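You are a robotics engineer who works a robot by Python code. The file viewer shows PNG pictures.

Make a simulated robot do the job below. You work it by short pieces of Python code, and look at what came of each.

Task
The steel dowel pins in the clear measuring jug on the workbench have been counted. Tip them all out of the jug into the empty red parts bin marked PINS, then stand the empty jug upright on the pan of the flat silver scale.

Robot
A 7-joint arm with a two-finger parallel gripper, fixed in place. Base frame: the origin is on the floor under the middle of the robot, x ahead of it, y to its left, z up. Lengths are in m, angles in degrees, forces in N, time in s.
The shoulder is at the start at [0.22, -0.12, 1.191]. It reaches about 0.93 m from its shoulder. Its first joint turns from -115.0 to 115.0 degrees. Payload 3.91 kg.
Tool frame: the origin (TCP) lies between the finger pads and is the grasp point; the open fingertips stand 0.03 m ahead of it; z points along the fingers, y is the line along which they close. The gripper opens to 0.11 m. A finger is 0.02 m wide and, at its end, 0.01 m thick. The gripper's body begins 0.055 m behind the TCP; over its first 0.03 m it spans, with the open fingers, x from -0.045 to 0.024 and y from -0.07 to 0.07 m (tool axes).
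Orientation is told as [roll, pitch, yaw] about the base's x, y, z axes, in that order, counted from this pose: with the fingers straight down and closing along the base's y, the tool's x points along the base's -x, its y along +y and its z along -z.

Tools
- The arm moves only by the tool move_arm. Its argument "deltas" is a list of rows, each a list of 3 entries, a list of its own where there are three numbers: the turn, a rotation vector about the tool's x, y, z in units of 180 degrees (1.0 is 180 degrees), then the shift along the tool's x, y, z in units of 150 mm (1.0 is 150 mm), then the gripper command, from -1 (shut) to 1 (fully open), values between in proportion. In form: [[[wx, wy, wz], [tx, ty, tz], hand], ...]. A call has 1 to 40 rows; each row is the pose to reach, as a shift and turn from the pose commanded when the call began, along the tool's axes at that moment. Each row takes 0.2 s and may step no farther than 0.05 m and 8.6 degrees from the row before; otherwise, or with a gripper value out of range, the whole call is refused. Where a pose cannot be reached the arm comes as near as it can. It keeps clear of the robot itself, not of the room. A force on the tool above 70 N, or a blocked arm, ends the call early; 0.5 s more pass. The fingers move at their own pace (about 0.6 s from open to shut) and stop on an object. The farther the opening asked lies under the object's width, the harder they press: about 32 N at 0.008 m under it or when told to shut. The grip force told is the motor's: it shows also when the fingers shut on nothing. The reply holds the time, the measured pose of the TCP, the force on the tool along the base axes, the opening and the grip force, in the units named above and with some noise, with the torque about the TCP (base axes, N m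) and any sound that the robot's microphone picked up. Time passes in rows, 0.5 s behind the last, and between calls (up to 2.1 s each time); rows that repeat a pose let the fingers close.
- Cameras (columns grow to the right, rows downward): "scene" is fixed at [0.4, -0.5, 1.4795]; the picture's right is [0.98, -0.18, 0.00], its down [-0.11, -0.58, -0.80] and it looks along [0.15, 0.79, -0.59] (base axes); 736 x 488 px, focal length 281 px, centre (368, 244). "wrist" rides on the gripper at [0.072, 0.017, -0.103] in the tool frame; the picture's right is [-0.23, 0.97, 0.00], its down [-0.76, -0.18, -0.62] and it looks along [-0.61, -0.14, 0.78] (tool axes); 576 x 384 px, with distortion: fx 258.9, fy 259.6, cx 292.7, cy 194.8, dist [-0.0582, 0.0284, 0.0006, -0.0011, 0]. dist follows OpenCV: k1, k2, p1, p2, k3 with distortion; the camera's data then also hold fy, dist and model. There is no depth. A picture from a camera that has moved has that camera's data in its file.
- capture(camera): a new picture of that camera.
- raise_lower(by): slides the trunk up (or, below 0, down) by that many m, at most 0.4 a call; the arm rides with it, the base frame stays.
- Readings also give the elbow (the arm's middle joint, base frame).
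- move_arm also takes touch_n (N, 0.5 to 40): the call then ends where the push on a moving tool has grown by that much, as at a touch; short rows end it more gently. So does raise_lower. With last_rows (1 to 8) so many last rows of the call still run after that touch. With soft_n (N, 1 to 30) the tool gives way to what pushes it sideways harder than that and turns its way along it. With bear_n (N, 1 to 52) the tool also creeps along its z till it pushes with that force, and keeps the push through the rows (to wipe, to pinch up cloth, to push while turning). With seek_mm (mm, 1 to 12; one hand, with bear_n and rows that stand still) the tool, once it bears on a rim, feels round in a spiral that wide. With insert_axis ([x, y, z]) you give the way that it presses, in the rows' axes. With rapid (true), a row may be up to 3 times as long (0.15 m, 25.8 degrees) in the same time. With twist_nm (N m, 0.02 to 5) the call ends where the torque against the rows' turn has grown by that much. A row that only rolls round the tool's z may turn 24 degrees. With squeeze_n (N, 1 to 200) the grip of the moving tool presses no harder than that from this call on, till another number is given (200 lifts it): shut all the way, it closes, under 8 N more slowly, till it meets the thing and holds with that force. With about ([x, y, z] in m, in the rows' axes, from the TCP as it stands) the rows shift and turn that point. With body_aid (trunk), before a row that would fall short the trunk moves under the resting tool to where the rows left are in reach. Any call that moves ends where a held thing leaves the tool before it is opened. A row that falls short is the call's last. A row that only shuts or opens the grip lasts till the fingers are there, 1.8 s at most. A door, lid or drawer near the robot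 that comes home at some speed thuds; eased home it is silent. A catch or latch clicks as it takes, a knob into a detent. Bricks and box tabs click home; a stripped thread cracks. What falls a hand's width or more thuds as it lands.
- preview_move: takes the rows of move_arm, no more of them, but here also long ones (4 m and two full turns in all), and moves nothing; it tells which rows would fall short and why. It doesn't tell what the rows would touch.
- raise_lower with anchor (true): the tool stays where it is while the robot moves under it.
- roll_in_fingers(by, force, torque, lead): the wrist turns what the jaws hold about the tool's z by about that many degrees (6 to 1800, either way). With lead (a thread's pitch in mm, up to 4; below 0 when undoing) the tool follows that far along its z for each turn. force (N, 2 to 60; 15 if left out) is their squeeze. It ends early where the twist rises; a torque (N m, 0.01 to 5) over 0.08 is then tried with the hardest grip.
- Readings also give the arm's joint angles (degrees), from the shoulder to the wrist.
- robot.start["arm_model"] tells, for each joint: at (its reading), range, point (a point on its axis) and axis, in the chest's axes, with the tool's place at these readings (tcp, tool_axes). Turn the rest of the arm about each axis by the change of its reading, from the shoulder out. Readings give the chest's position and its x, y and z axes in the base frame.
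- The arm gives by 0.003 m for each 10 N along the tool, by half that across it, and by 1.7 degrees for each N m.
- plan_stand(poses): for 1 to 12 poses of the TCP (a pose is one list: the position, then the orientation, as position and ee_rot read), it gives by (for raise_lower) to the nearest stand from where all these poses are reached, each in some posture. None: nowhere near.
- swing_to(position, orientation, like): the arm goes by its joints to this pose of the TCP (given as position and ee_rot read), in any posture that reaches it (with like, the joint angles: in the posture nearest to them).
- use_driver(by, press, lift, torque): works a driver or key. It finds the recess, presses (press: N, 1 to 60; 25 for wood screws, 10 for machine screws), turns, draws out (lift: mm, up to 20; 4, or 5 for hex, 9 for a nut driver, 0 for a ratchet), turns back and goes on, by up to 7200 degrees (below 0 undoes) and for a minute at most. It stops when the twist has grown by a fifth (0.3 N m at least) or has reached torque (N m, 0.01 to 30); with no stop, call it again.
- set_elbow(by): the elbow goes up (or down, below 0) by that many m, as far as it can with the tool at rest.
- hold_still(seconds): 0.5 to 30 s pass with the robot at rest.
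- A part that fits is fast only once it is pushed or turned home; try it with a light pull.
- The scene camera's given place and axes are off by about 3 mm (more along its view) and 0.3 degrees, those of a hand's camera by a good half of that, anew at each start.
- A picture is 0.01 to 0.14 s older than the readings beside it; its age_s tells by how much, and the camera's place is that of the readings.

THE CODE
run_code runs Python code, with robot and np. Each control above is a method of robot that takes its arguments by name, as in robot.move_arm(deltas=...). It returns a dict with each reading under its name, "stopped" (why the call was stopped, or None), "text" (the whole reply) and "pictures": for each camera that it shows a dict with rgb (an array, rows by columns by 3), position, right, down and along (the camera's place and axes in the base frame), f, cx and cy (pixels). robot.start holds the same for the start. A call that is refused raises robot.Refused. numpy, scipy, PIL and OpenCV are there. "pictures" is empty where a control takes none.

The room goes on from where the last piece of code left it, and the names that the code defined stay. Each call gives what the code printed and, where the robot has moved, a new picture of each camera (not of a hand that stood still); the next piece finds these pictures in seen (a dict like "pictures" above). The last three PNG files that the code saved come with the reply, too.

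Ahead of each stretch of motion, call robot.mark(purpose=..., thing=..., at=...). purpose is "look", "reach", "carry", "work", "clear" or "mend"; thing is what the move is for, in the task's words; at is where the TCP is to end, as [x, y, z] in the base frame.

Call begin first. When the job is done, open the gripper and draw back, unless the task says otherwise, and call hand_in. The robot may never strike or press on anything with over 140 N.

Request:
begin()

```text
The code runs in /workdir/runs/start0.
time_s: 0.0
position: [0.5889, -0.3138, 1.3107]
ee_rot: [0.2, 0.1, 0.0]
force: [-0.6, 0.7, -0.8]
torque: [0.0, 0.01, 0.0]
opening: 0.1101
gripper_force: 0.0
joint angles: [15.5, 6.4, -13.4, 98.7, 1.5, 75.2, -29.2]
elbow: [0.2925, -0.1498, 1.5671]
trunk travel left (down, up): [-0.766, 0.224]
chest position: [0.221, -0.0002, 1.1917]
chest axes: [[1.0, 0.0, -0.0008], [0.0, 1.0, 0.0007], [0.0008, -0.0007, 1.0]]
at 0 s; pictures: scene, wrist
```

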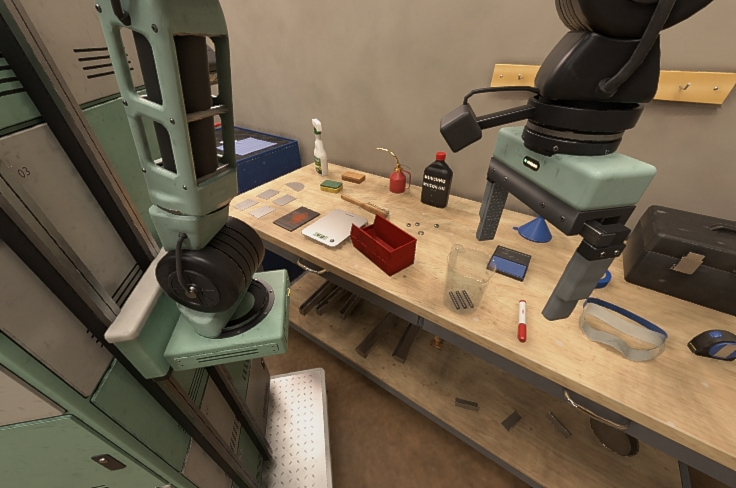

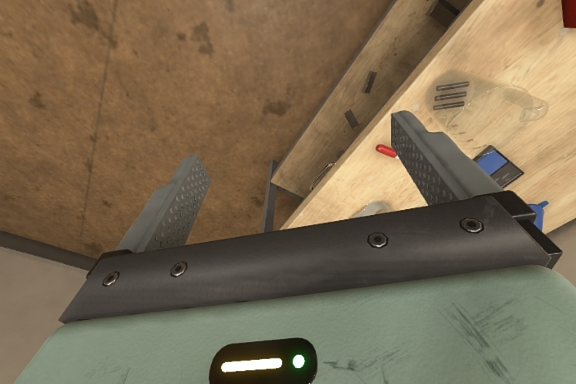

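```python
from PIL import Image
import cv2
print(robot.start.keys())
print(robot.start['arm_model'])
P=robot.start['pictures']
for k,v in P.items():
    print(k,{a:b for a,b in v.items() if a!='rgb'})
def crop(p,box,s,name):
    im=Image.fromarray(p['rgb']).crop(box); im=im.resize((im.width*s,im.height*s),Image.BICUBIC); im.save(name)
crop(P['scene'],(420,225,540,335),8,'a.png')
crop(P['scene'],(285,185,435,285),7,'b.png')
crop(P['wrist'],(400,40,576,190),6,'c.png')
```

```text
dict_keys(['stopped', 'text', 'time_s', 'position', 'ee_rot', 'force', 'torque', 'opening', 'gripper_force', 'joint angles', 'elbow', 'trunk travel left (down, up)', 'chest position', 'chest axes', 'pictures', 'arm_model'])
{'at': [15.52, 6.35, -13.41, 98.66, 1.54, 75.16, -29.24], 'range': [[-112.0, 112.0], [-18.0, 155.0], [-147.0, 147.0], [2.0, 147.0], [-164.0, 164.0], [-115.0, 115.0], [-172.0, 172.0]], 'point': [[-0.0008, -0.1192, -0.0995], [-0.0009, -0.1192, 0.0005], [0.0112, -0.1225, 0.1143], [0.0725, -0.1485, 0.3757], [0.1728, -0.2035, 0.3848], [0.367, -0.3122, 0.3262], [0.367, -0.3123, 0.2562]], 'axis': [[0.0008, -0.0007, -1.0], [0.2675, 0.9635, -0.0005], [0.1058, -0.0289, 0.994], [0.4824, 0.8756, -0.0259], [0.8437, -0.4724, -0.255], [0.4885, 0.8725, 0.0], [0.0009, -0.0005, -1.0]], 'slides': [False, False, False, False, False, False, False], 'tcp': [0.3672, -0.3123, 0.1212], 'tool_axes': [[-1.0, 0.0, -0.0009], [0.0, 1.0, -0.0005], [0.0009, -0.0005, -1.0]]}
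scene {'position': array([ 0.4   , -0.5   ,  1.4795]), 'right': array([ 0.9831, -0.1829,  0.    ]), 'down': array([-0.1088, -0.5847, -0.8039]), 'along': array([ 0.147 ,  0.7903, -0.5948]), 'f': 281.2, 'cx': 368.0, 'cy': 244.0, 'age_s': 0.099}
wrist {'position': array([ 0.5171, -0.2984,  1.4129]), 'right': array([2.271e-01, 9.738e-01, 3.000e-04]), 'down': array([ 0.7615, -0.1778,  0.6234]), 'along': array([ 0.6071, -0.1413, -0.782 ]), 'f': 258.9, 'cx': 292.7, 'cy': 194.8, 'fy': 259.6, 'dist': array([-0.0582,  0.0284,  0.0006, -0.0011,  0.    ]), 'model': 'radial', 'age_s': 0.052}
at 0 s; pictures: a.png, b.png, c.png
```

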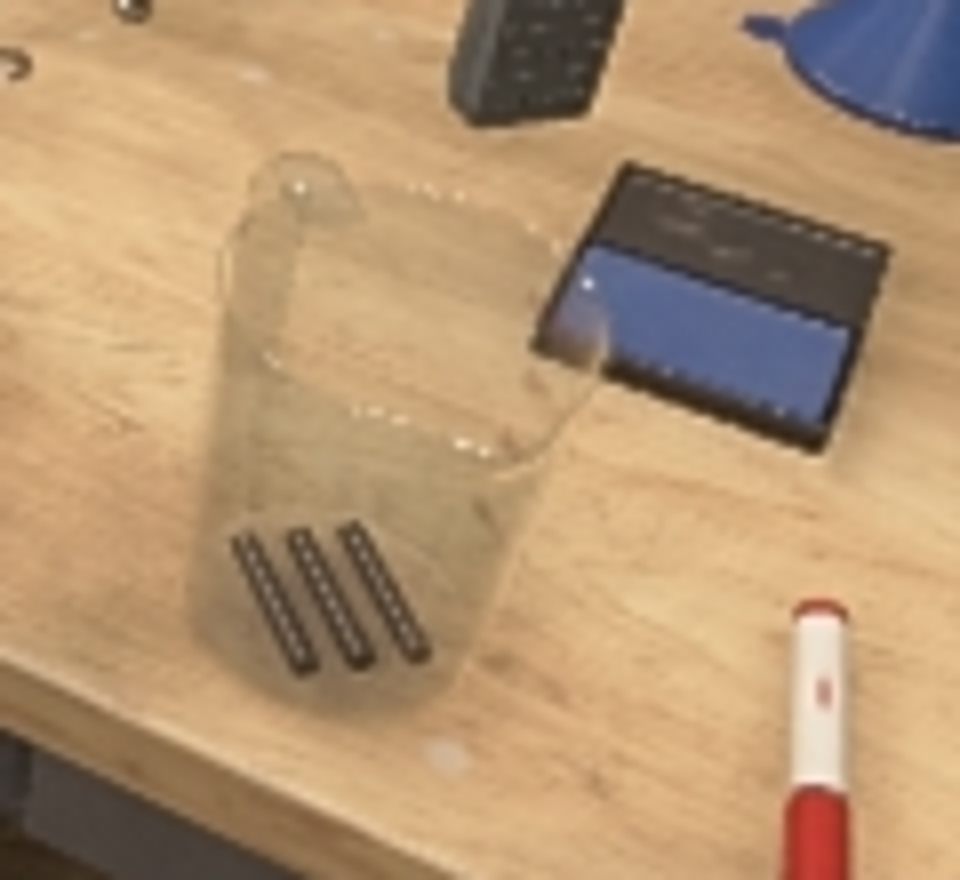

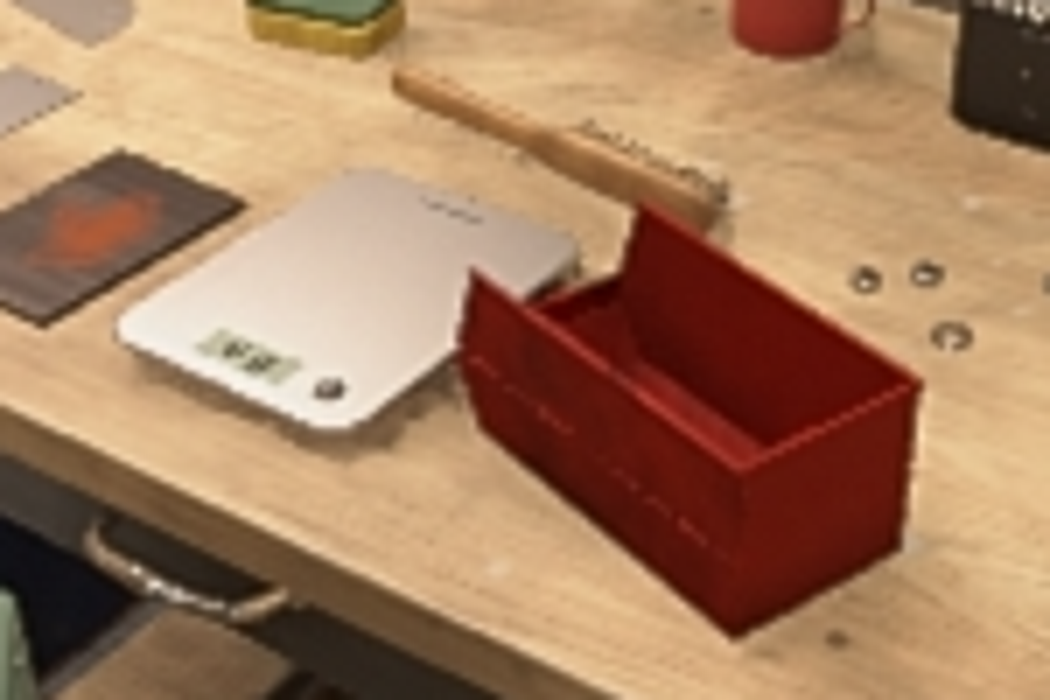

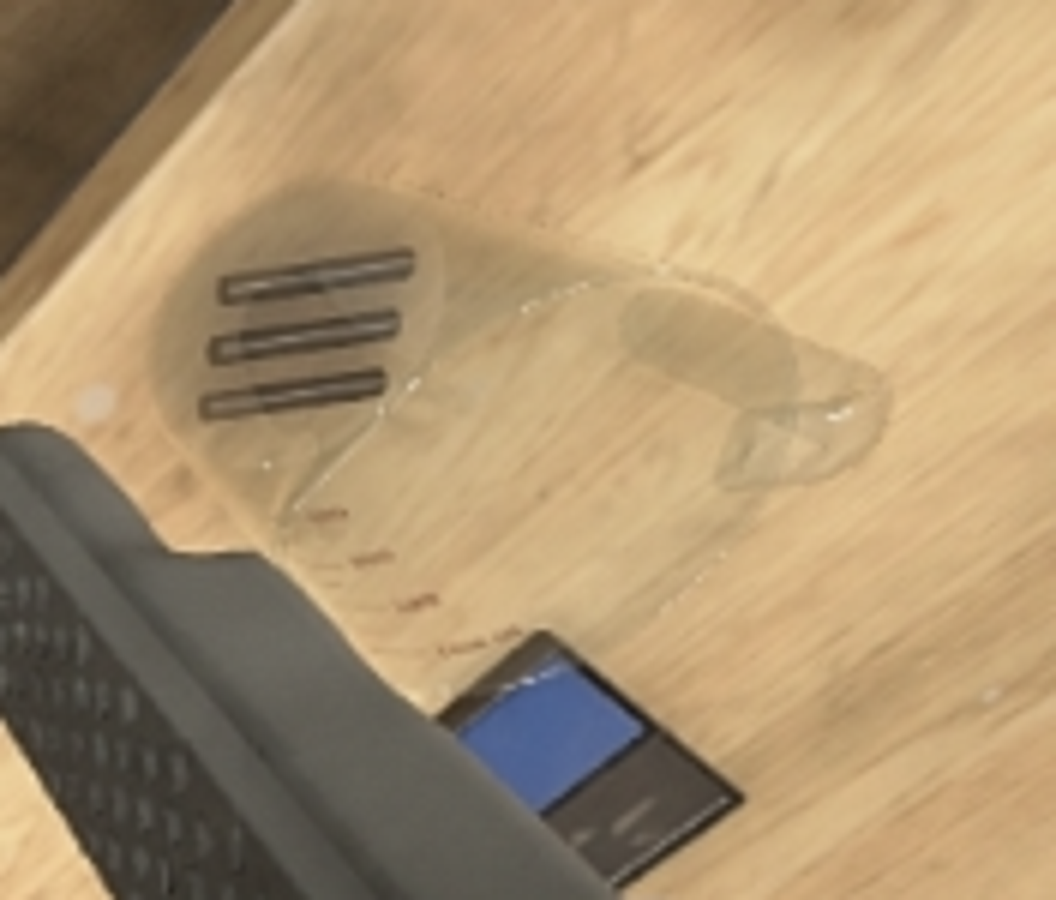

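```python
def avg(cam,n=8):
    ps=[robot.capture(camera=cam)['pictures'][cam] for i in range(n)]
    p=dict(ps[-1]); p['rgb']=np.mean([q['rgb'].astype(float) for q in ps],0).round().astype(np.uint8); return p
S0=avg('scene'); W0=avg('wrist')
def ray(p,u,v):
    if 'dist' in p:
        K=np.array([[p['f'],0,p['cx']],[0,p['fy'],p['cy']],[0,0,1]])
        x,y=cv2.undistortPoints(np.array([[[u,v]]],float),K,np.array(p['dist']))[0,0]
    else: x,y=(u-p['cx'])/p['f'],(v-p['cy'])/p['f']
    d=x*p['right']+y*p['down']+p['along']; return np.array(p['position']),d/np.linalg.norm(d)
def proj(p,X):
    X=np.atleast_2d(X)-p['position']; c=np.stack([X@p['right'],X@p['down'],X@p['along']],1)
    K=np.array([[p['f'],0,p['cx']],[0,p.get('fy',p['f']),p['cy']],[0,0,1]])
    return cv2.projectPoints(c,np.zeros(3),np.zeros(3),K,np.array(p.get('dist',np.zeros(5)),float))[0][:,0]
def tri(*rs):
    A=sum(np.eye(3)-np.outer(d,d) for o,d in rs); b=sum((np.eye(3)-np.outer(d,d))@o for o,d in rs)
    X=np.linalg.solve(A,b); return X,[float(np.linalg.norm(np.cross(X-o,d))) for o,d in rs]
def onz(p,u,v,z):
    o,d=ray(p,u,v); return o+d*(z-o[2])/d[2]
np.set_printoptions(precision=4,suppress=True)
sa=lambda x,y:(420+x/8-.5,225+y/8-.5)
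wc=lambda x,y:(400+x/6-.5,40+y/6-.5)
pairs={'p1a':((243,538),(412,262)),'p1b':((306,670),(222,291)),'p2a':((298,535),(398,322)),'p2b':((360,663),(210,352)),'p3a':((350,527),(385,381)),'p3b':((420,657),(202,408)),'spot':((447,755),(95,402)),'box':((628,163),(745,797)),'box2':((532,347),(542,630)),'handle':((298,187),(838,413)),'spot2':((254,74),(990,693))}
for k,(a,b) in pairs.items(): print(k,*tri(ray(S0,*sa(*a)),ray(W0,*wc(*b))))
def crop(p,box,s,name,enh=False):
    a=p['rgb'][box[1]:box[3],box[0]:box[2]].astype(float)
    if enh:
        lo,hi=enh; a=np.clip((a-np.percentile(a,lo,axis=(0,1)))/(np.percentile(a,hi,axis=(0,1))-np.percentile(a,lo,axis=(0,1))),0,1)*255
    im=Image.fromarray(a.astype(np.uint8)); im=im.resize((im.width*s,im.height*s),Image.BICUBIC); im.save(name); return im
crop(S0,(420,225,540,335),8,'a.png',(20,99.5))
crop(W0,(400,40,576,190),6,'c.png',(25,99.5))
crop(S0,(0,0,736,488),2,'b.png')
```

```text
p1a [ 0.7184 -0.0092  0.9171] [0.0006473349779254771, 0.0006473349779255661]
p1b [ 0.7155 -0.0659  0.915 ] [0.0005792841193033671, 0.0005792841193032046]
p2a [ 0.7383 -0.0093  0.915 ] [0.001174701155510572, 0.001174701155510488]
p2b [ 0.7327 -0.069   0.9182] [3.332035369886688e-05, 3.332035369901996e-05]
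p3a [ 0.7557 -0.012   0.9182] [0.0009628589866754047, 0.0009628589866755499]
p3b [ 0.7517 -0.0704  0.9187] [0.0008066441093735313, 0.0008066441093733195]
spot [ 0.7465 -0.1018  0.9097] [0.001131750238660985, 0.0011317502386610856]
box [0.9484 0.1446 0.9324] [0.0018427478889375874, 0.0018427478889375167]
box2 [0.8594 0.0558 0.9245] [0.0010797639321634153, 0.001079763932163342]
handle [0.7375 0.0396 1.0289] [0.0016549132380105894, 0.0016549132380107808]
spot2 [ 0.6461 -0.1096  1.2121] [0.029681657275245993, 0.029681657275246097]
at 0 s; pictures: a.png, c.png, b.png
```

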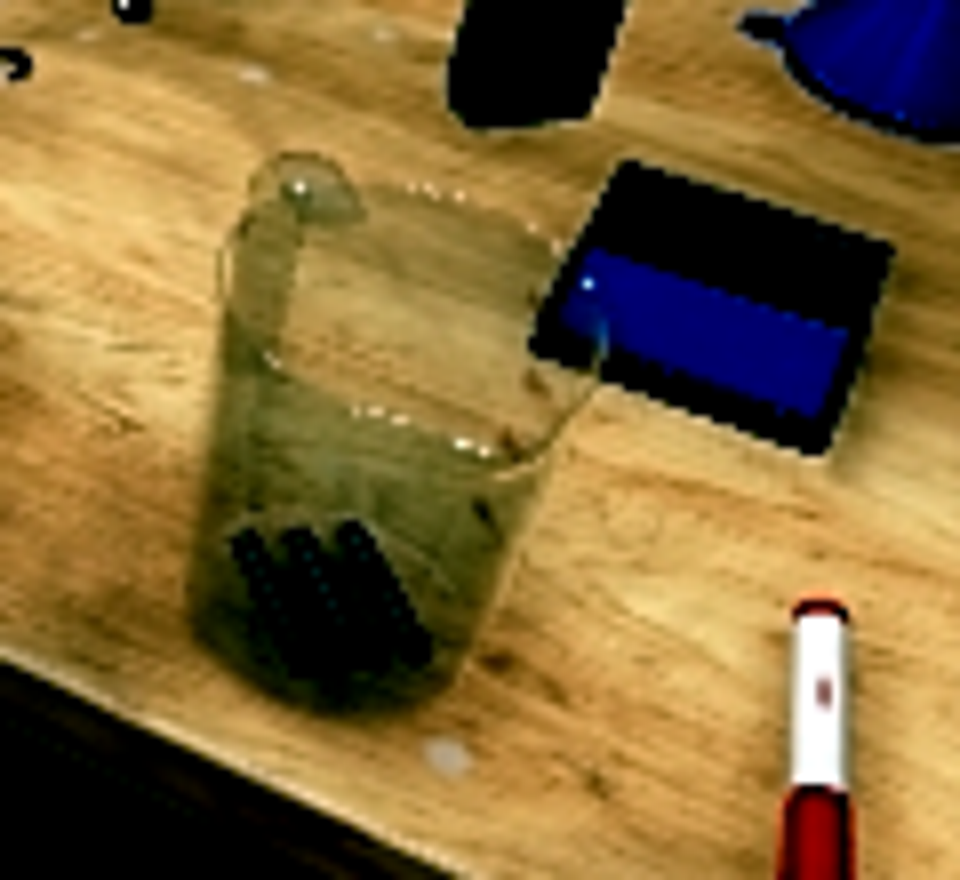

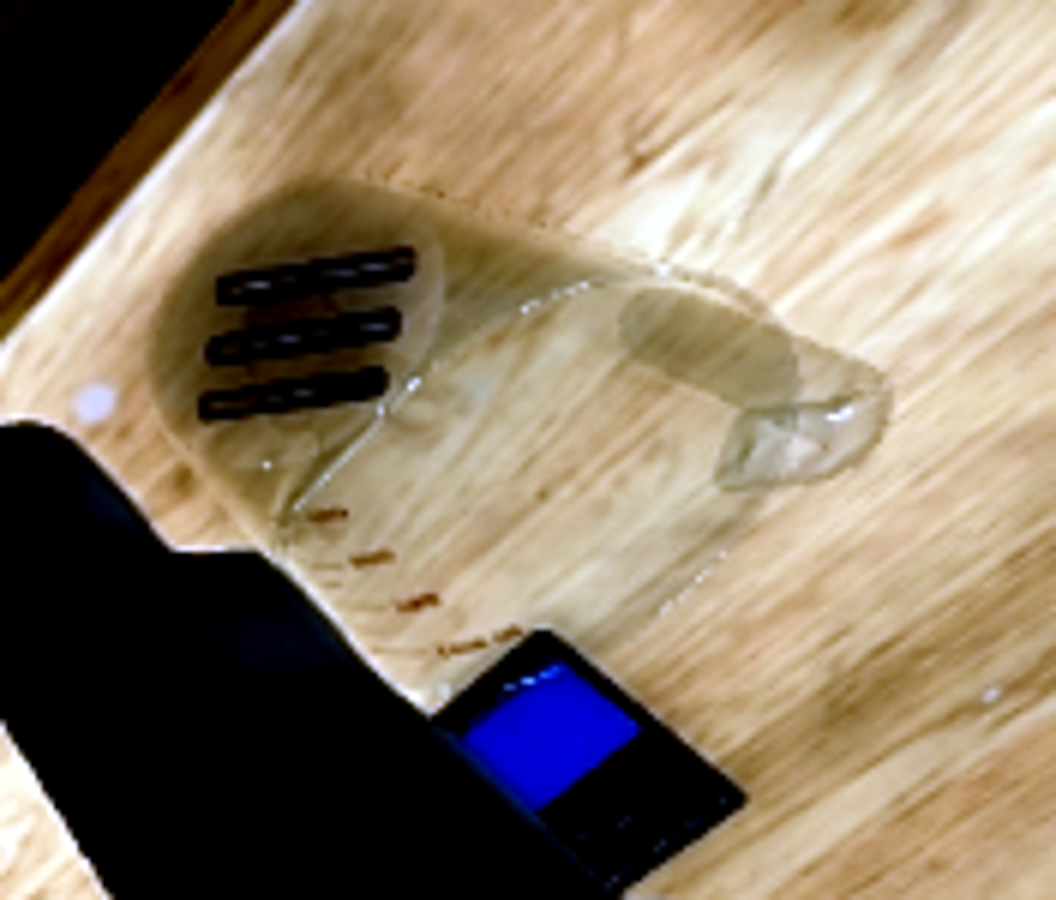

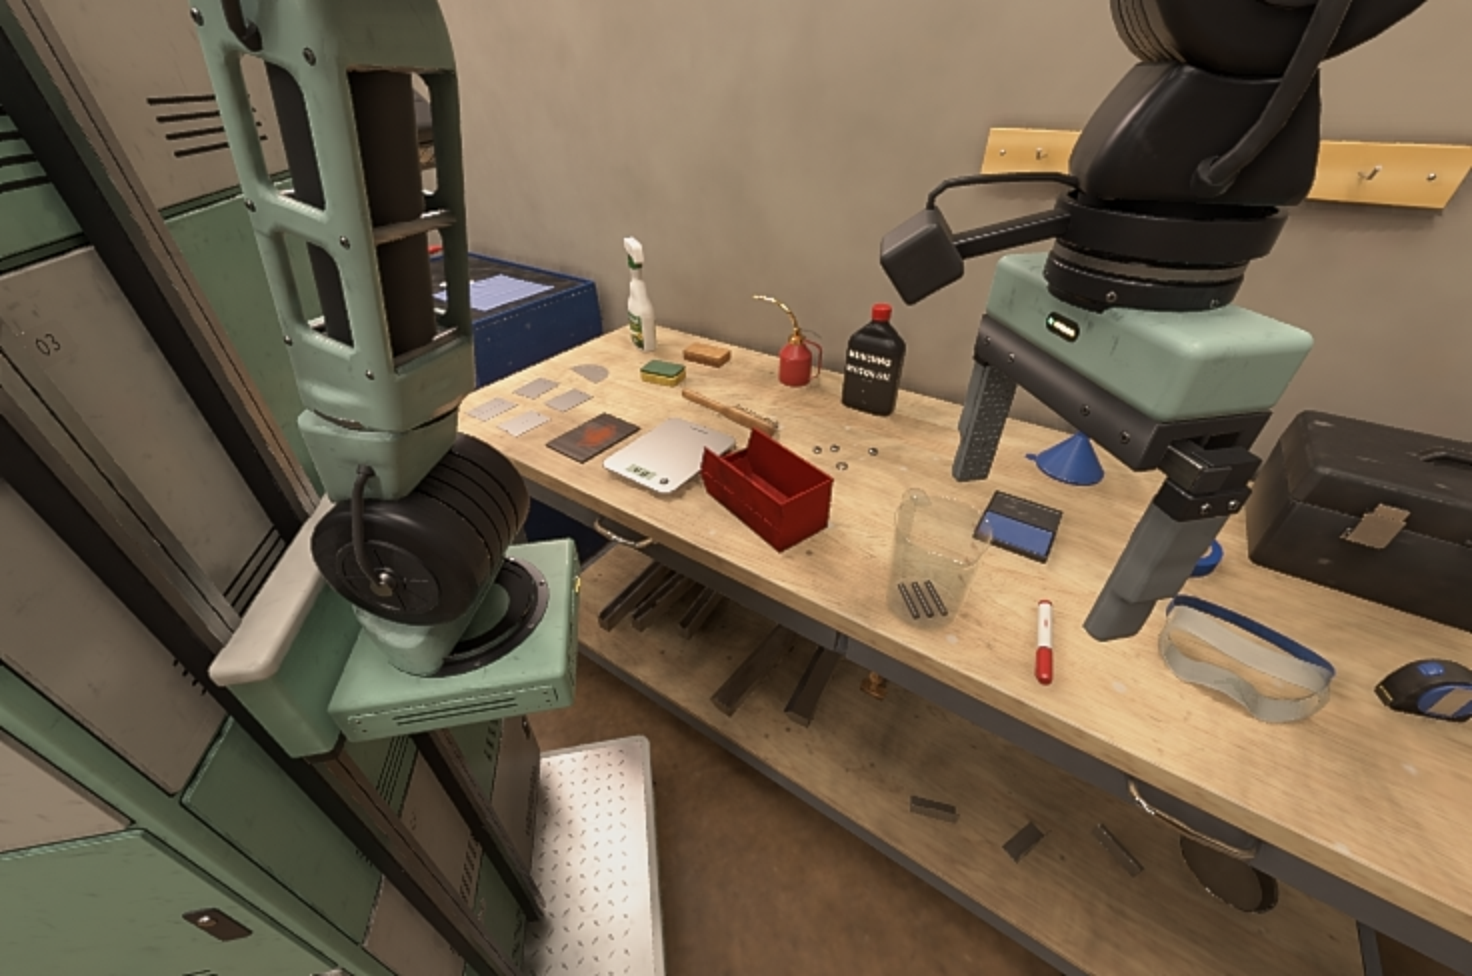

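```python
from scipy.optimize import least_squares
from PIL import ImageDraw
ZB=0.908
rimS=[sa(*q) for q in [(222,265),(240,228),(412,188),(460,197),(530,232),(587,284),(604,340),(585,395),(270,358),(358,410),(238,325)]]
rimW=[wc(*q) for q in [(412,384),(528,308),(585,287),(662,270),(720,280),(765,312),(722,555),(668,608),(545,675),(510,686),(765,495)]]
def circ(c,r,z,n=720):
    t=np.linspace(0,2*np.pi,n); return np.stack([c[0]+r*np.cos(t),c[1]+r*np.sin(t),z+0*t],1)
def res(x):
    C=circ(x[:2],x[2],x[3],3000); out=[]
    for p,pts in((S0,rimS),(W0,rimW)):
        uv=proj(p,C); out+=[np.min(np.linalg.norm(uv-q,axis=1)) for q in np.array(pts)]
    return out
f=least_squares(res,[0.735,-0.04,0.055,1.04],diff_step=1e-4); print(f.x,np.round(f.fun,1))
rim=f.x
botS=[sa(*q) for q in [(187,610),(205,655),(260,697),(340,720),(410,708),(450,680)]]
botW=[wc(*q) for q in [(330,178),(260,197),(195,255),(155,320),(155,390)]]
def res2(x):
    C=circ(x[:2],x[2],ZB+.002,3000); out=[]
    for p,pts in((S0,botS),(W0,botW)):
        uv=proj(p,C); out+=[np.min(np.linalg.norm(uv-q,axis=1)) for q in np.array(pts)]
    return out
f=least_squares(res2,[0.735,-0.04,0.045],diff_step=1e-4); print(f.x,np.round(f.fun,1)); bot=f.x
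def over(p,box,s,name,lines,enh=False):
    im=crop(p,box,s,name,enh); d=ImageDraw.Draw(im)
    for L in lines:
        uv=(proj(p,np.array(L))+.5-np.array(box[:2]))*s; d.line([tuple(q) for q in uv],fill=(0,255,255),width=1)
    im.save(name)
L=[circ(rim[:2],rim[2],rim[3]),circ(bot[:2],bot[2],ZB)]
over(S0,(420,225,540,335),8,'a.png',L); over(W0,(400,40,576,190),6,'c.png',L)
def topview(p,z,name,x0=0.2,x1=1.3,y0=-0.5,y1=0.9,s=800):
    xs=np.arange(x1,x0,-1/s); ys=np.arange(y1,y0,-1/s)
    X,Y=np.meshgrid(xs,ys,indexing='ij'); uv=proj(p,np.stack([X.ravel(),Y.ravel(),X.ravel()*0+z],1)).reshape(*X.shape,2).astype(np.float32)
    im=Image.fromarray(cv2.remap(p['rgb'],uv[...,0],uv[...,1],cv2.INTER_CUBIC)); d=ImageDraw.Draw(im)
    for x in np.arange(np.ceil(x0*10)/10,x1,.1): d.line([(0,(x1-x)*s),(im.width,(x1-x)*s)],fill=(0,200,200)); d.text((2,(x1-x)*s),'x%.1f'%x)
    for y in np.arange(np.ceil(y0*10)/10,y1,.1): d.line([((y1-y)*s,0),((y1-y)*s,im.height)],fill=(0,200,200)); d.text(((y1-y)*s,2),'y%.1f'%y)
    im.save(name)
topview(S0,ZB,'b.png')
sb=lambda x,y:(285+x/7-.5,185+y/7-.5)
for k,q in {'bin near bot':(736,637),'bin right bot':(902,546),'bin left bot':(480,428)}.items(): print(k,onz(S0,*sb(*q),ZB))
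for z in (0.98,0.99,1.0,1.01):
    print(z,[onz(S0,*sb(*q),z) for q in [(742,472),(922,383),(641,203),(473,268)]])
for z in (0.92,0.93): print(z,[onz(S0,*sb(*q),z) for q in [(105,332),(340,437),(590,245),(360,160),(250,355),(330,388)]])
```

```text
[ 0.7333 -0.0415  0.0551  1.0486] [0.3 0.4 0.2 0.6 0.2 0.1 0.4 0.5 0.  0.4 0.  0.1 0.5 0.6 0.5 0.5 0.1 0.1
 0.  0.3 0.2 0. ]
[ 0.7331 -0.0404  0.0443] [0.4 0.2 0.1 0.1 0.1 0.5 0.  0.4 0.3 0.2 0.5]
bin near bot [0.5756 0.0931 0.908 ]
bin right bot [0.6633 0.1374 0.908 ]
bin left bot [0.4898 0.2594 0.908 ]
0.98 [array([0.5801, 0.1141, 0.98  ]), array([0.6728, 0.1609, 0.98  ]), array([0.584 , 0.3349, 0.98  ]), array([0.4931, 0.29  , 0.98  ])]
0.99 [array([0.5765, 0.1018, 0.99  ]), array([0.6674, 0.1477, 0.99  ]), array([0.5803, 0.3182, 0.99  ]), array([0.4912, 0.2742, 0.99  ])]
1.0 [array([0.5729, 0.0895, 1.    ]), array([0.6619, 0.1344, 1.    ]), array([0.5767, 0.3015, 1.    ]), array([0.4893, 0.2583, 1.    ])]
1.01 [array([0.5693, 0.0773, 1.01  ]), array([0.6564, 0.1212, 1.01  ]), array([0.573 , 0.2848, 1.01  ]), array([0.4875, 0.2425, 1.01  ])]
0.92 [array([0.3123, 0.3587, 0.92  ]), array([0.422 , 0.2485, 0.92  ]), array([0.5698, 0.3964, 0.92  ]), array([0.456 , 0.5131, 0.92  ]), array([0.3836, 0.3246, 0.92  ]), array([0.4206, 0.289 , 0.92  ])]
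0.93 [array([0.3139, 0.3434, 0.93  ]), array([0.4216, 0.2351, 0.93  ]), array([0.5667, 0.3804, 0.93  ]), array([0.455, 0.495, 0.93 ]), array([0.3839, 0.3099, 0.93  ]), array([0.4202, 0.2749, 0.93  ])]
at 0 s; pictures: a.png, c.png, b.png
```

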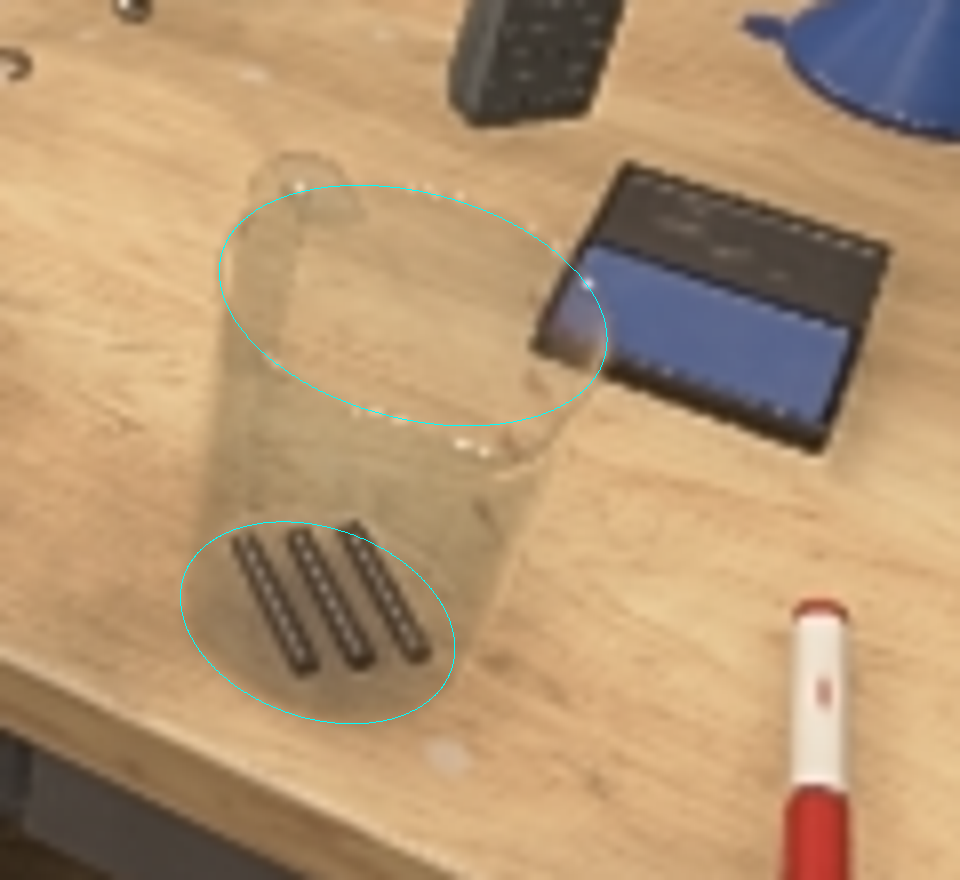

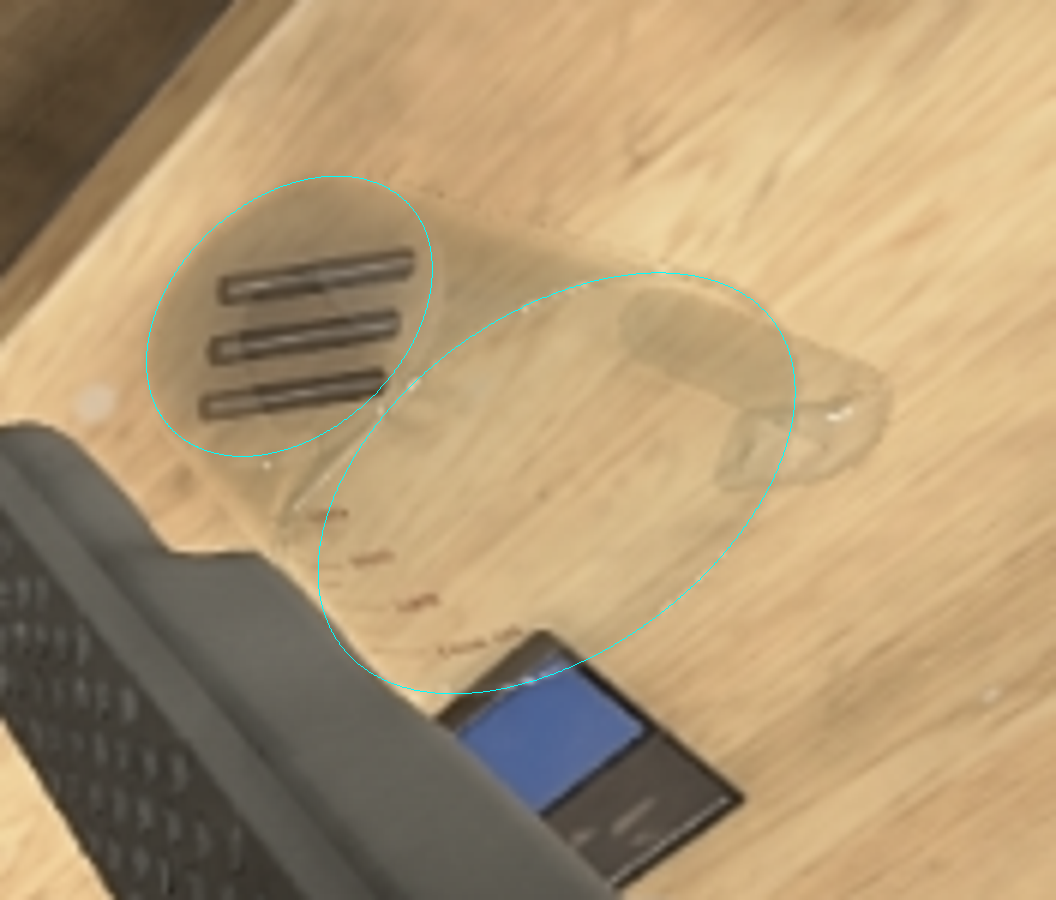

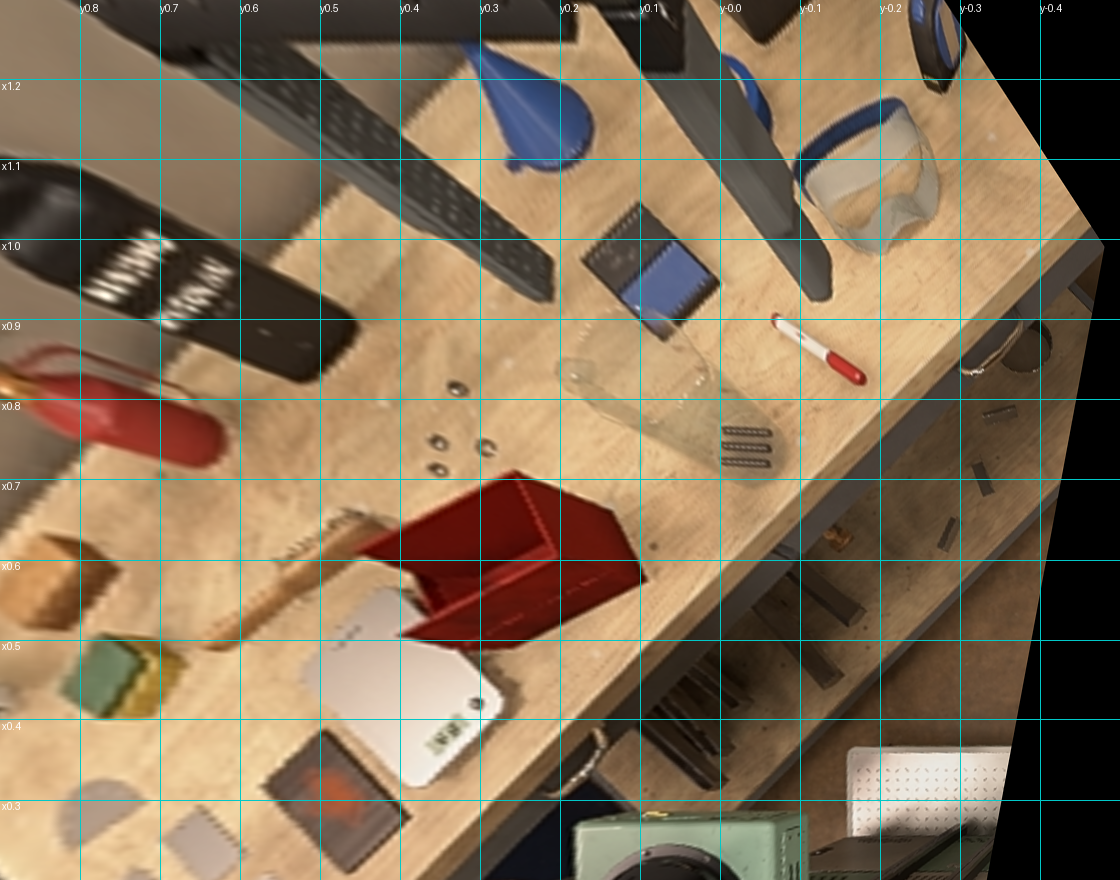

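```python
from scipy.spatial.transform import Rotation as Rot, Slerp
print('spout',tri(ray(S0,*sa(503,476)),ray(W0,*wc(283,525))))
J=np.array([0.7332,-0.041,ZB]); hyaw=np.radians(86.5)
def planeview(p,J,hyaw,s=4000,r0=-0.08,r1=0.12,z0=-0.01,z1=0.16,enh=(15,99.5)):
    h=np.array([np.cos(hyaw),np.sin(hyaw),0])
    rs=np.arange(r0,r1,1/s); zs=np.arange(z1,z0,-1/s); Z,Rr=np.meshgrid(zs,rs,indexing='ij')
    X=J+Rr.reshape(-1,1)*h+Z.reshape(-1,1)*np.array([0,0,1.]); uv=proj(p,X).reshape(*Z.shape,2).astype(np.float32)
    a=cv2.remap(p['rgb'],uv[...,0],uv[...,1],cv2.INTER_CUBIC).astype(float)
    lo,hi=np.percentile(a,enh[0],axis=(0,1))-20,np.percentile(a,enh[1],axis=(0,1)); a=np.clip((a-lo)/(hi-lo),0,1)*255
    im=Image.fromarray(a.astype(np.uint8)); d=ImageDraw.Draw(im)
    for r in np.arange(r0,r1,.02):
        d.text(((r-r0)*s,2),'%.2f'%r,fill=(0,0,255))
        for z in np.arange(0,z1,.02): d.ellipse([(r-r0)*s-1,(z1-z)*s-1,(r-r0)*s+1,(z1-z)*s+1],fill=(0,0,255))
    for z in np.arange(0,z1,.02): d.text((2,(z1-z)*s),'%.2f'%z,fill=(0,0,255))
    return im
planeview(W0,J,hyaw).save('a.png'); planeview(S0,J,hyaw).save('b.png')
R0=np.diag([-1.,1,-1]); UP=np.array([0,0,1.])
def R_of(e): return Rot.from_euler('xyz',e,degrees=True).as_matrix()@R0
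def e_of(R): return Rot.from_matrix(R@R0.T).as_euler('xyz',degrees=True)
# jug frame: x to the spout, z up, origin middle of the base
def Rjug(yaw,tilt=0): return Rot.from_euler('ZY',[yaw,tilt],degrees=True).as_matrix()
def grip(p,r,z):
    p=np.radians(p); tz=np.array([np.cos(p),0,-np.sin(p)]); tx=-np.array([np.sin(p),0,np.cos(p)])
    return np.array([-r,0,z]),np.stack([tx,np.cross(tz,tx),tz],1)
AM=robot.start['arm_model']
def fk(q,chest=np.array([0.221,0,1.1917])):
    R=np.eye(3); t=np.zeros(3); pts=[]
    for i in range(7):
        a=np.array(AM['axis'][i]); a/=np.linalg.norm(a); p=np.array(AM['point'][i]); pts.append(R@p+t+chest)
        Ri=Rot.from_rotvec(a*np.radians(q[i]-AM['at'][i])).as_matrix(); t=t+R@(p-Ri@p); R=R@Ri
    return R@np.array(AM['tcp'])+t+chest,R@np.array(AM['tool_axes']).T,np.array(pts)
def ik(p,R,q0):
    rg=np.array(AM['range'])
    def r(q):
        a,b,_=fk(q); return np.r_[(a-p)*1000,Rot.from_matrix(b@R.T).as_rotvec()*300,(q-q0)*0.01]
    f=least_squares(r,np.clip(q0,rg[:,0]+.1,rg[:,1]-.1),bounds=(rg[:,0],rg[:,1])); return f.x,np.linalg.norm(f.fun[:6])
LIP=np.array([0.068,0,0.14])
for pp in (45,55):
    g,G=grip(pp,0.083,0.1); q=np.array(AM['at']); poses=[]
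    Rj=Rjug(-93.5); poses.append((J+Rj@(g-G[:,2]*0.1),Rj@G)); poses.append((J+Rj@g,Rj@G))
    for t,z in((0,1.18),(45,1.13),(90,1.03),(110,1.0),(135,1.0)):
        Rj=Rjug(-63,t); poses.append((np.array([0.576,0.197,z])+Rj@(g-LIP),Rj@G))
    Rj=Rjug(-35); poses.append((np.array([0.455,0.385,1.04])+Rj@g,Rj@G)); poses.append((np.array([0.455,0.385,0.93])+Rj@g,Rj@G))
    for p,R in poses:
        q,e=ik(p,R,q); print(p,np.round(q),round(e,2),fk(q)[2][5])
    print(robot.plan_stand(poses=[[*map(float,p),*map(float,e_of(R))] for p,R in poses])['text'])
```

```text
spout (array([ 0.739 , -0.0951,  1.0259]), [0.00083232495353953, 0.0008323249535396556])
[0.7426 0.1124 1.0787] [-56.  65. -46.  64.   2.  85. 117.] 0.0 [0.7514 0.2572 1.2236]
[0.7383 0.0418 1.008 ] [-55.  67. -45.  77.   2.  69. 116.] 0.0 [0.747  0.1867 1.1528]
[0.5074 0.3315 1.14  ] [-91.  54. -42.  72.  -5.  87. 121.] 0.0 [0.4415 0.4608 1.2848]
[0.5147 0.3173 1.2085] [-80.  30. -36.  88.  18.  68. 105.] 0.0 [0.5145 0.3175 1.4135]
[0.5578 0.2326 1.181 ] [-53.  26. -31. 109.  64.  70.  51.] 0.0 [0.6236 0.1036 1.3261]
[0.5824 0.1845 1.1556] [-37.  35. -26. 111.  75.  87.  33.] 0.0 [0.6667 0.019  1.2423]
[0.6116 0.1271 1.1351] [-21.  49. -18. 107.  79. 110.  22.] 0.0 [ 0.7047 -0.0556  1.1351]
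[0.387  0.4326 1.14  ] [-112.   63.  -58.   67.    6.   82.  103.] 0.01 [0.2681 0.5158 1.2848]
[0.387  0.4326 1.03  ] [-111.   71.  -54.   69.   10.   74.  108.] 0.0 [0.2681 0.5158 1.1748]
solution.py:74: UserWarning: Gimbal lock detected. Setting third angle to zero since it is not possible to uniquely determine all angles.
by: 0.0
[0.7418 0.0991 1.0899] [-55.  58. -44.  71.   6.  77. 114.] 0.0 [0.7489 0.2166 1.2577]
[0.7383 0.0418 1.008 ] [-53.  62. -43.  82.   7.  63. 113.] 0.0 [0.7454 0.1594 1.1758]
[0.5074 0.3315 1.14  ] [-89.  49. -39.  76.  -2.  81. 120.] 0.0 [0.4539 0.4364 1.3078]
[0.5147 0.3173 1.2085] [-76.  27. -32.  92.  26.  64.  98.] 0.0 [0.5307 0.2857 1.4104]
[0.5578 0.2326 1.181 ] [-47.  28. -27. 111.  72.  76.  44.] 0.0 [0.6341 0.0831 1.2987]
[0.5824 0.1845 1.1556] [-33.  39. -22. 111.  79.  94.  29.] 0.0 [0.6723 0.0081 1.2087]
[0.6116 0.1271 1.1351] [-18.  53. -13. 106.  81. 115.  20.] 0.0 [ 0.7033 -0.0528  1.0995]
[0.387  0.4326 1.14  ] [-112.   60.  -60.   70.   15.   79.   98.] 0.01 [0.2906 0.5001 1.3078]
[0.387  0.4326 1.03  ] [-111.   68.  -56.   73.   19.   69.  101.] 0.0 [0.2905 0.5001 1.1978]
by: 0.0
at 0 s; pictures: scene, wrist, a.png, b.png
```

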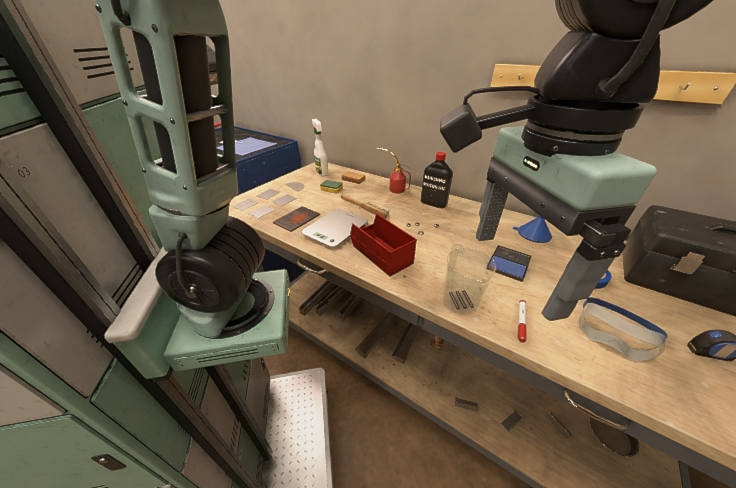

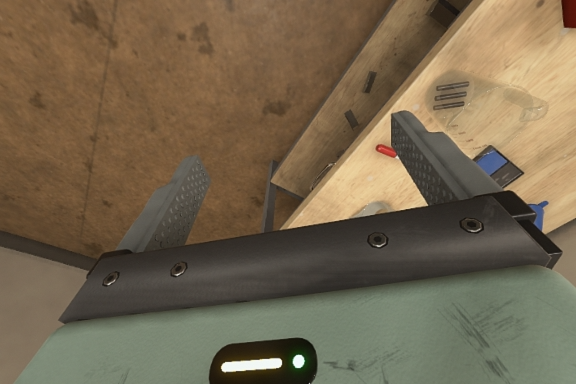

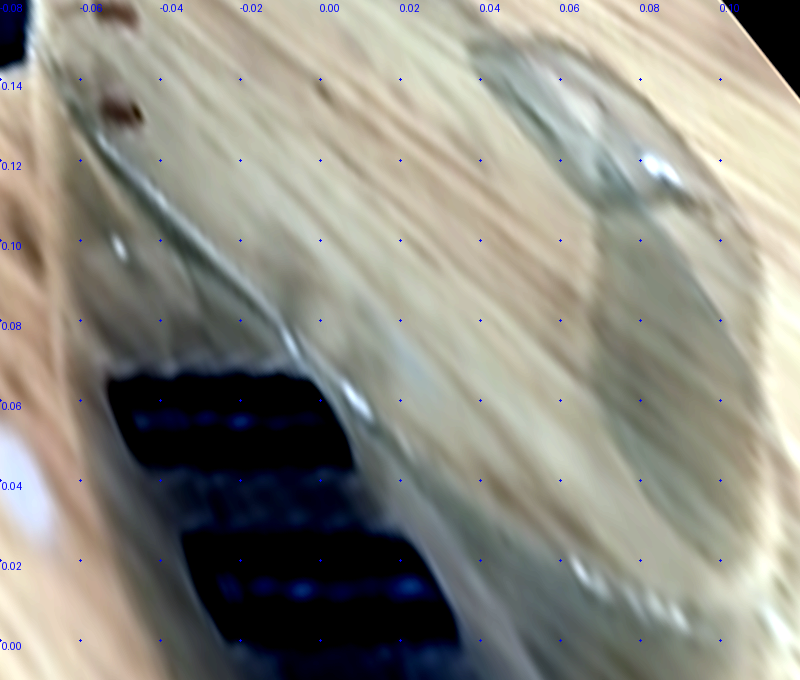

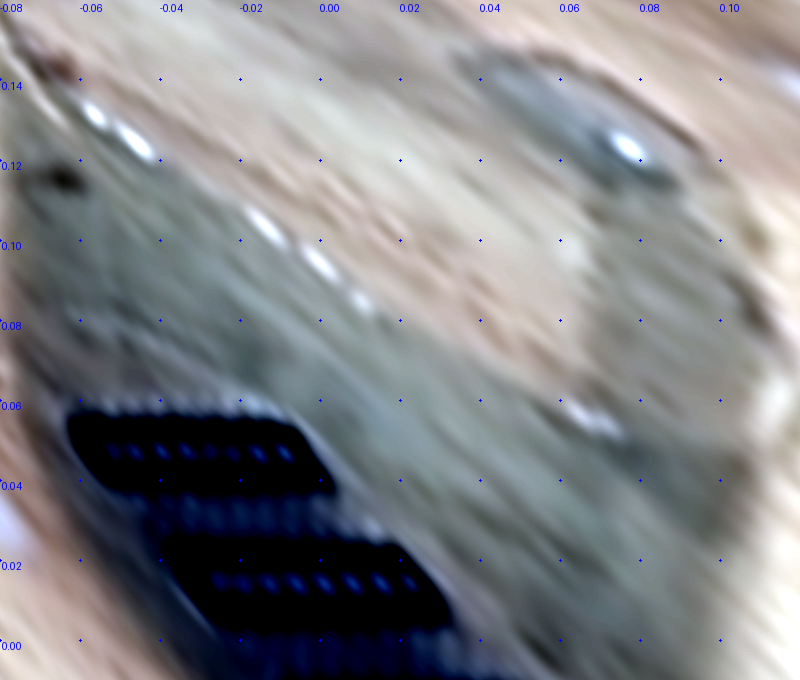

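```python
import warnings; warnings.filterwarnings('ignore')
def meas(n=6):
    rs=[robot.capture(camera='wrist') for i in range(n)]
    return np.mean([r['position'] for r in rs],0),Rot.from_matrix([R_of(r['ee_rot']) for r in rs]).mean().as_matrix(),rs
try:
    pm,Rm,rs=meas(); print(pm,e_of(Rm))
except Exception as ex:
    print('ERR',ex, robot.capture(camera='wrist').keys()); pm=np.array(robot.start['position']); Rm=R_of(robot.start['ee_rot'])
cmd=[pm,Rm]
def rows_of(poses,hand):
    hand=np.broadcast_to(hand,(len(poses),))
    return [[(Rot.from_matrix(cmd[1].T@R).as_rotvec()/np.pi).tolist(),(cmd[1].T@(p-cmd[0])/0.15).tolist(),float(h)] for (p,R),h in zip(poses,hand)]
def timed(fn,v=0.038,w=6.5,ramp=3,N=400):
    ts=np.linspace(0,1,N); Ps=[fn(t) for t in ts]
    c=np.r_[0,np.cumsum([max(np.linalg.norm(b[0]-a[0])/v,np.degrees(Rot.from_matrix(a[1].T@b[1]).magnitude())/w,1e-9) for a,b in zip(Ps,Ps[1:])])]
    n=1
    while True:
        k=np.arange(n); sp=np.minimum(1,np.minimum((k+1)/(ramp+1),(n-k)/(ramp+1)))
        if sp.sum()>=c[-1]: break
        n+=1
    return [fn(t) for t in np.interp(np.cumsum(sp)/sp.sum()*c[-1],c,ts)]
def bez(pts,t):
    pts=[np.array(p,float) for p in pts]
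    while len(pts)>1: pts=[a*(1-t)+b*t for a,b in zip(pts,pts[1:])]
    return pts[0]
def slerp(A,B,t): return A@Rot.from_rotvec(Rot.from_matrix(A.T@B).as_rotvec()*t).as_matrix()
ss=lambda t:(lambda x:x*x*(3-2*x))(np.clip(t,0,1))
def go(poses,hand,**kw):
    r=robot.move_arm(deltas=rows_of(poses,hand),**kw); print(r['text'])
    if r['stopped'] is None: cmd[:]=[poses[-1][0].copy(),poses[-1][1].copy()]
    else: cmd[:]=[np.array(r['position']),R_of(r['ee_rot'])]
    print('aim',poses[-1][0],e_of(poses[-1][1])); return r
op=lambda w:2*w/0.11-1
g,G=grip(50,0.089,0.095); Rj=Rjug(-93.5)
Rg=Rj@G; pg=J+Rj@g; pre=pg-Rg[:,2]*0.085
p0,Rs=cmd
path=timed(lambda t:(bez([p0,p0+[0.08,0.2,0],pre-Rg[:,2]*0.07+[0,0,0.07],pre],t),slerp(Rs,Rg,np.sin(t*np.pi/2))))
print(len(path)); 
for p,R in path: print(p,p+R[:,2]*.03)
hand=np.interp(np.arange(len(path)),[0,len(path)-10,len(path)-4],[1,1,op(0.06)])
print(robot.preview_move(deltas=rows_of(path,hand))['text'])
```

```text
ERR 'position' dict_keys(['stopped', 'text', 'taken', 'pictures'])
20
[ 0.5914 -0.3076  1.3107] [ 0.5916 -0.3078  1.2807]
[ 0.5963 -0.2951  1.3104] [ 0.597  -0.2958  1.2804]
[ 0.6037 -0.276   1.3094] [ 0.6051 -0.2777  1.2794]
[ 0.6135 -0.2501  1.307 ] [ 0.6157 -0.2531  1.2772]
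[ 0.6233 -0.2237  1.3035] [ 0.6262 -0.228   1.2739]
[ 0.6331 -0.1968  1.2988] [ 0.6365 -0.2025  1.2696]
[ 0.6429 -0.1694  1.2929] [ 0.6466 -0.1766  1.264 ]
[ 0.6527 -0.1416  1.2858] [ 0.6566 -0.1502  1.2573]
[ 0.6626 -0.1134  1.2774] [ 0.6665 -0.1234  1.2494]
[ 0.6724 -0.0847  1.2674] [ 0.6762 -0.0962  1.2399]
[ 0.6823 -0.0557  1.2558] [ 0.6858 -0.0685  1.2289]
[ 0.6923 -0.0263  1.2422] [ 0.6953 -0.0405  1.2159]
[0.7023 0.0033 1.2261] [ 0.7047 -0.0121  1.2005]
[0.7124 0.033  1.2068] [0.7141 0.0165 1.1818]
[0.7221 0.0613 1.1837] [0.723  0.0438 1.1594]
[0.731  0.0858 1.1563] [0.731  0.0674 1.1326]
[0.7381 0.103  1.1236] [0.7374 0.0841 1.1003]
[0.7413 0.1075 1.0959] [0.7402 0.0883 1.0728]
[0.742  0.1051 1.0772] [0.7409 0.0859 1.0542]
[0.742  0.1024 1.0681] [0.7408 0.0831 1.0451]
every row is in reach
at 0 s; pictures: scene, wrist
```

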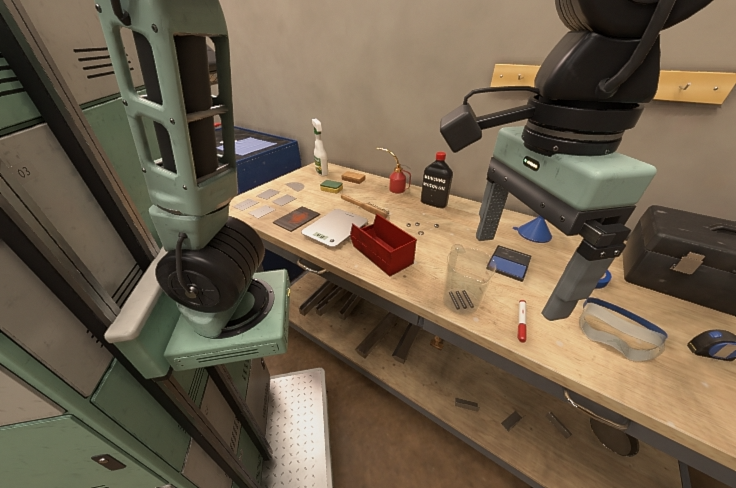

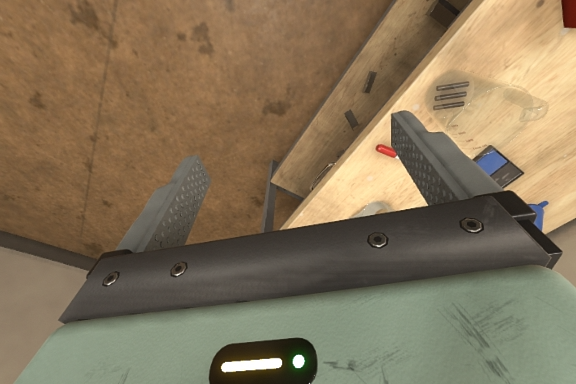

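```python
robot.mark(purpose='reach',thing='clear measuring jug',at=pg.tolist())
r=go(path,hand)
W1=avg('wrist'); S1=avg('scene',4)
def jugpts(J,Rj,rb=0.089):
    t=np.linspace(0,2*np.pi,100)
    L=[np.stack([.0551*np.cos(t),.0551*np.sin(t),0*t+.1406],1),np.stack([.0443*np.cos(t),.0443*np.sin(t),0*t],1),np.array([[-.054,0,.128],[-.075,0,.125],[-rb,0,.11],[-rb,0,.04]])]
    return [J+l@Rj.T for l in L]
over(W1,(0,0,576,384),2,'a.png',jugpts(J,Rj))
crop(W1,(190,90,400,300),5,'b.png')
```

```text
time_s: 5.3
position: [0.7426, 0.1031, 1.0669]
ee_rot: [0.1, -40.3, -93.6]
force: [-0.6, 0.5, -0.1]
torque: [0.01, 0.03, -0.03]
opening: 0.0597
gripper_force: 0.0
joint angles: [-35.7, 54.7, -3.4, 68.8, -28.8, 83.7, 137.0]
elbow: [0.4895, 0.0745, 1.3787]
joints allow a turn about the tool's z of: [80.0, -330.0]
trunk travel left (down, up): [-0.766, 0.224]
chest position: [0.2219, 0.0002, 1.1899]
chest axes: [[1.0, 0.0, -0.0011], [0.0, 1.0, 0.0], [0.0011, 0.0, 1.0]]
aim [0.742  0.1024 1.0681] [  0.  -40.  -93.5]
at 5 s; pictures: scene, wrist, a.png, b.png
```

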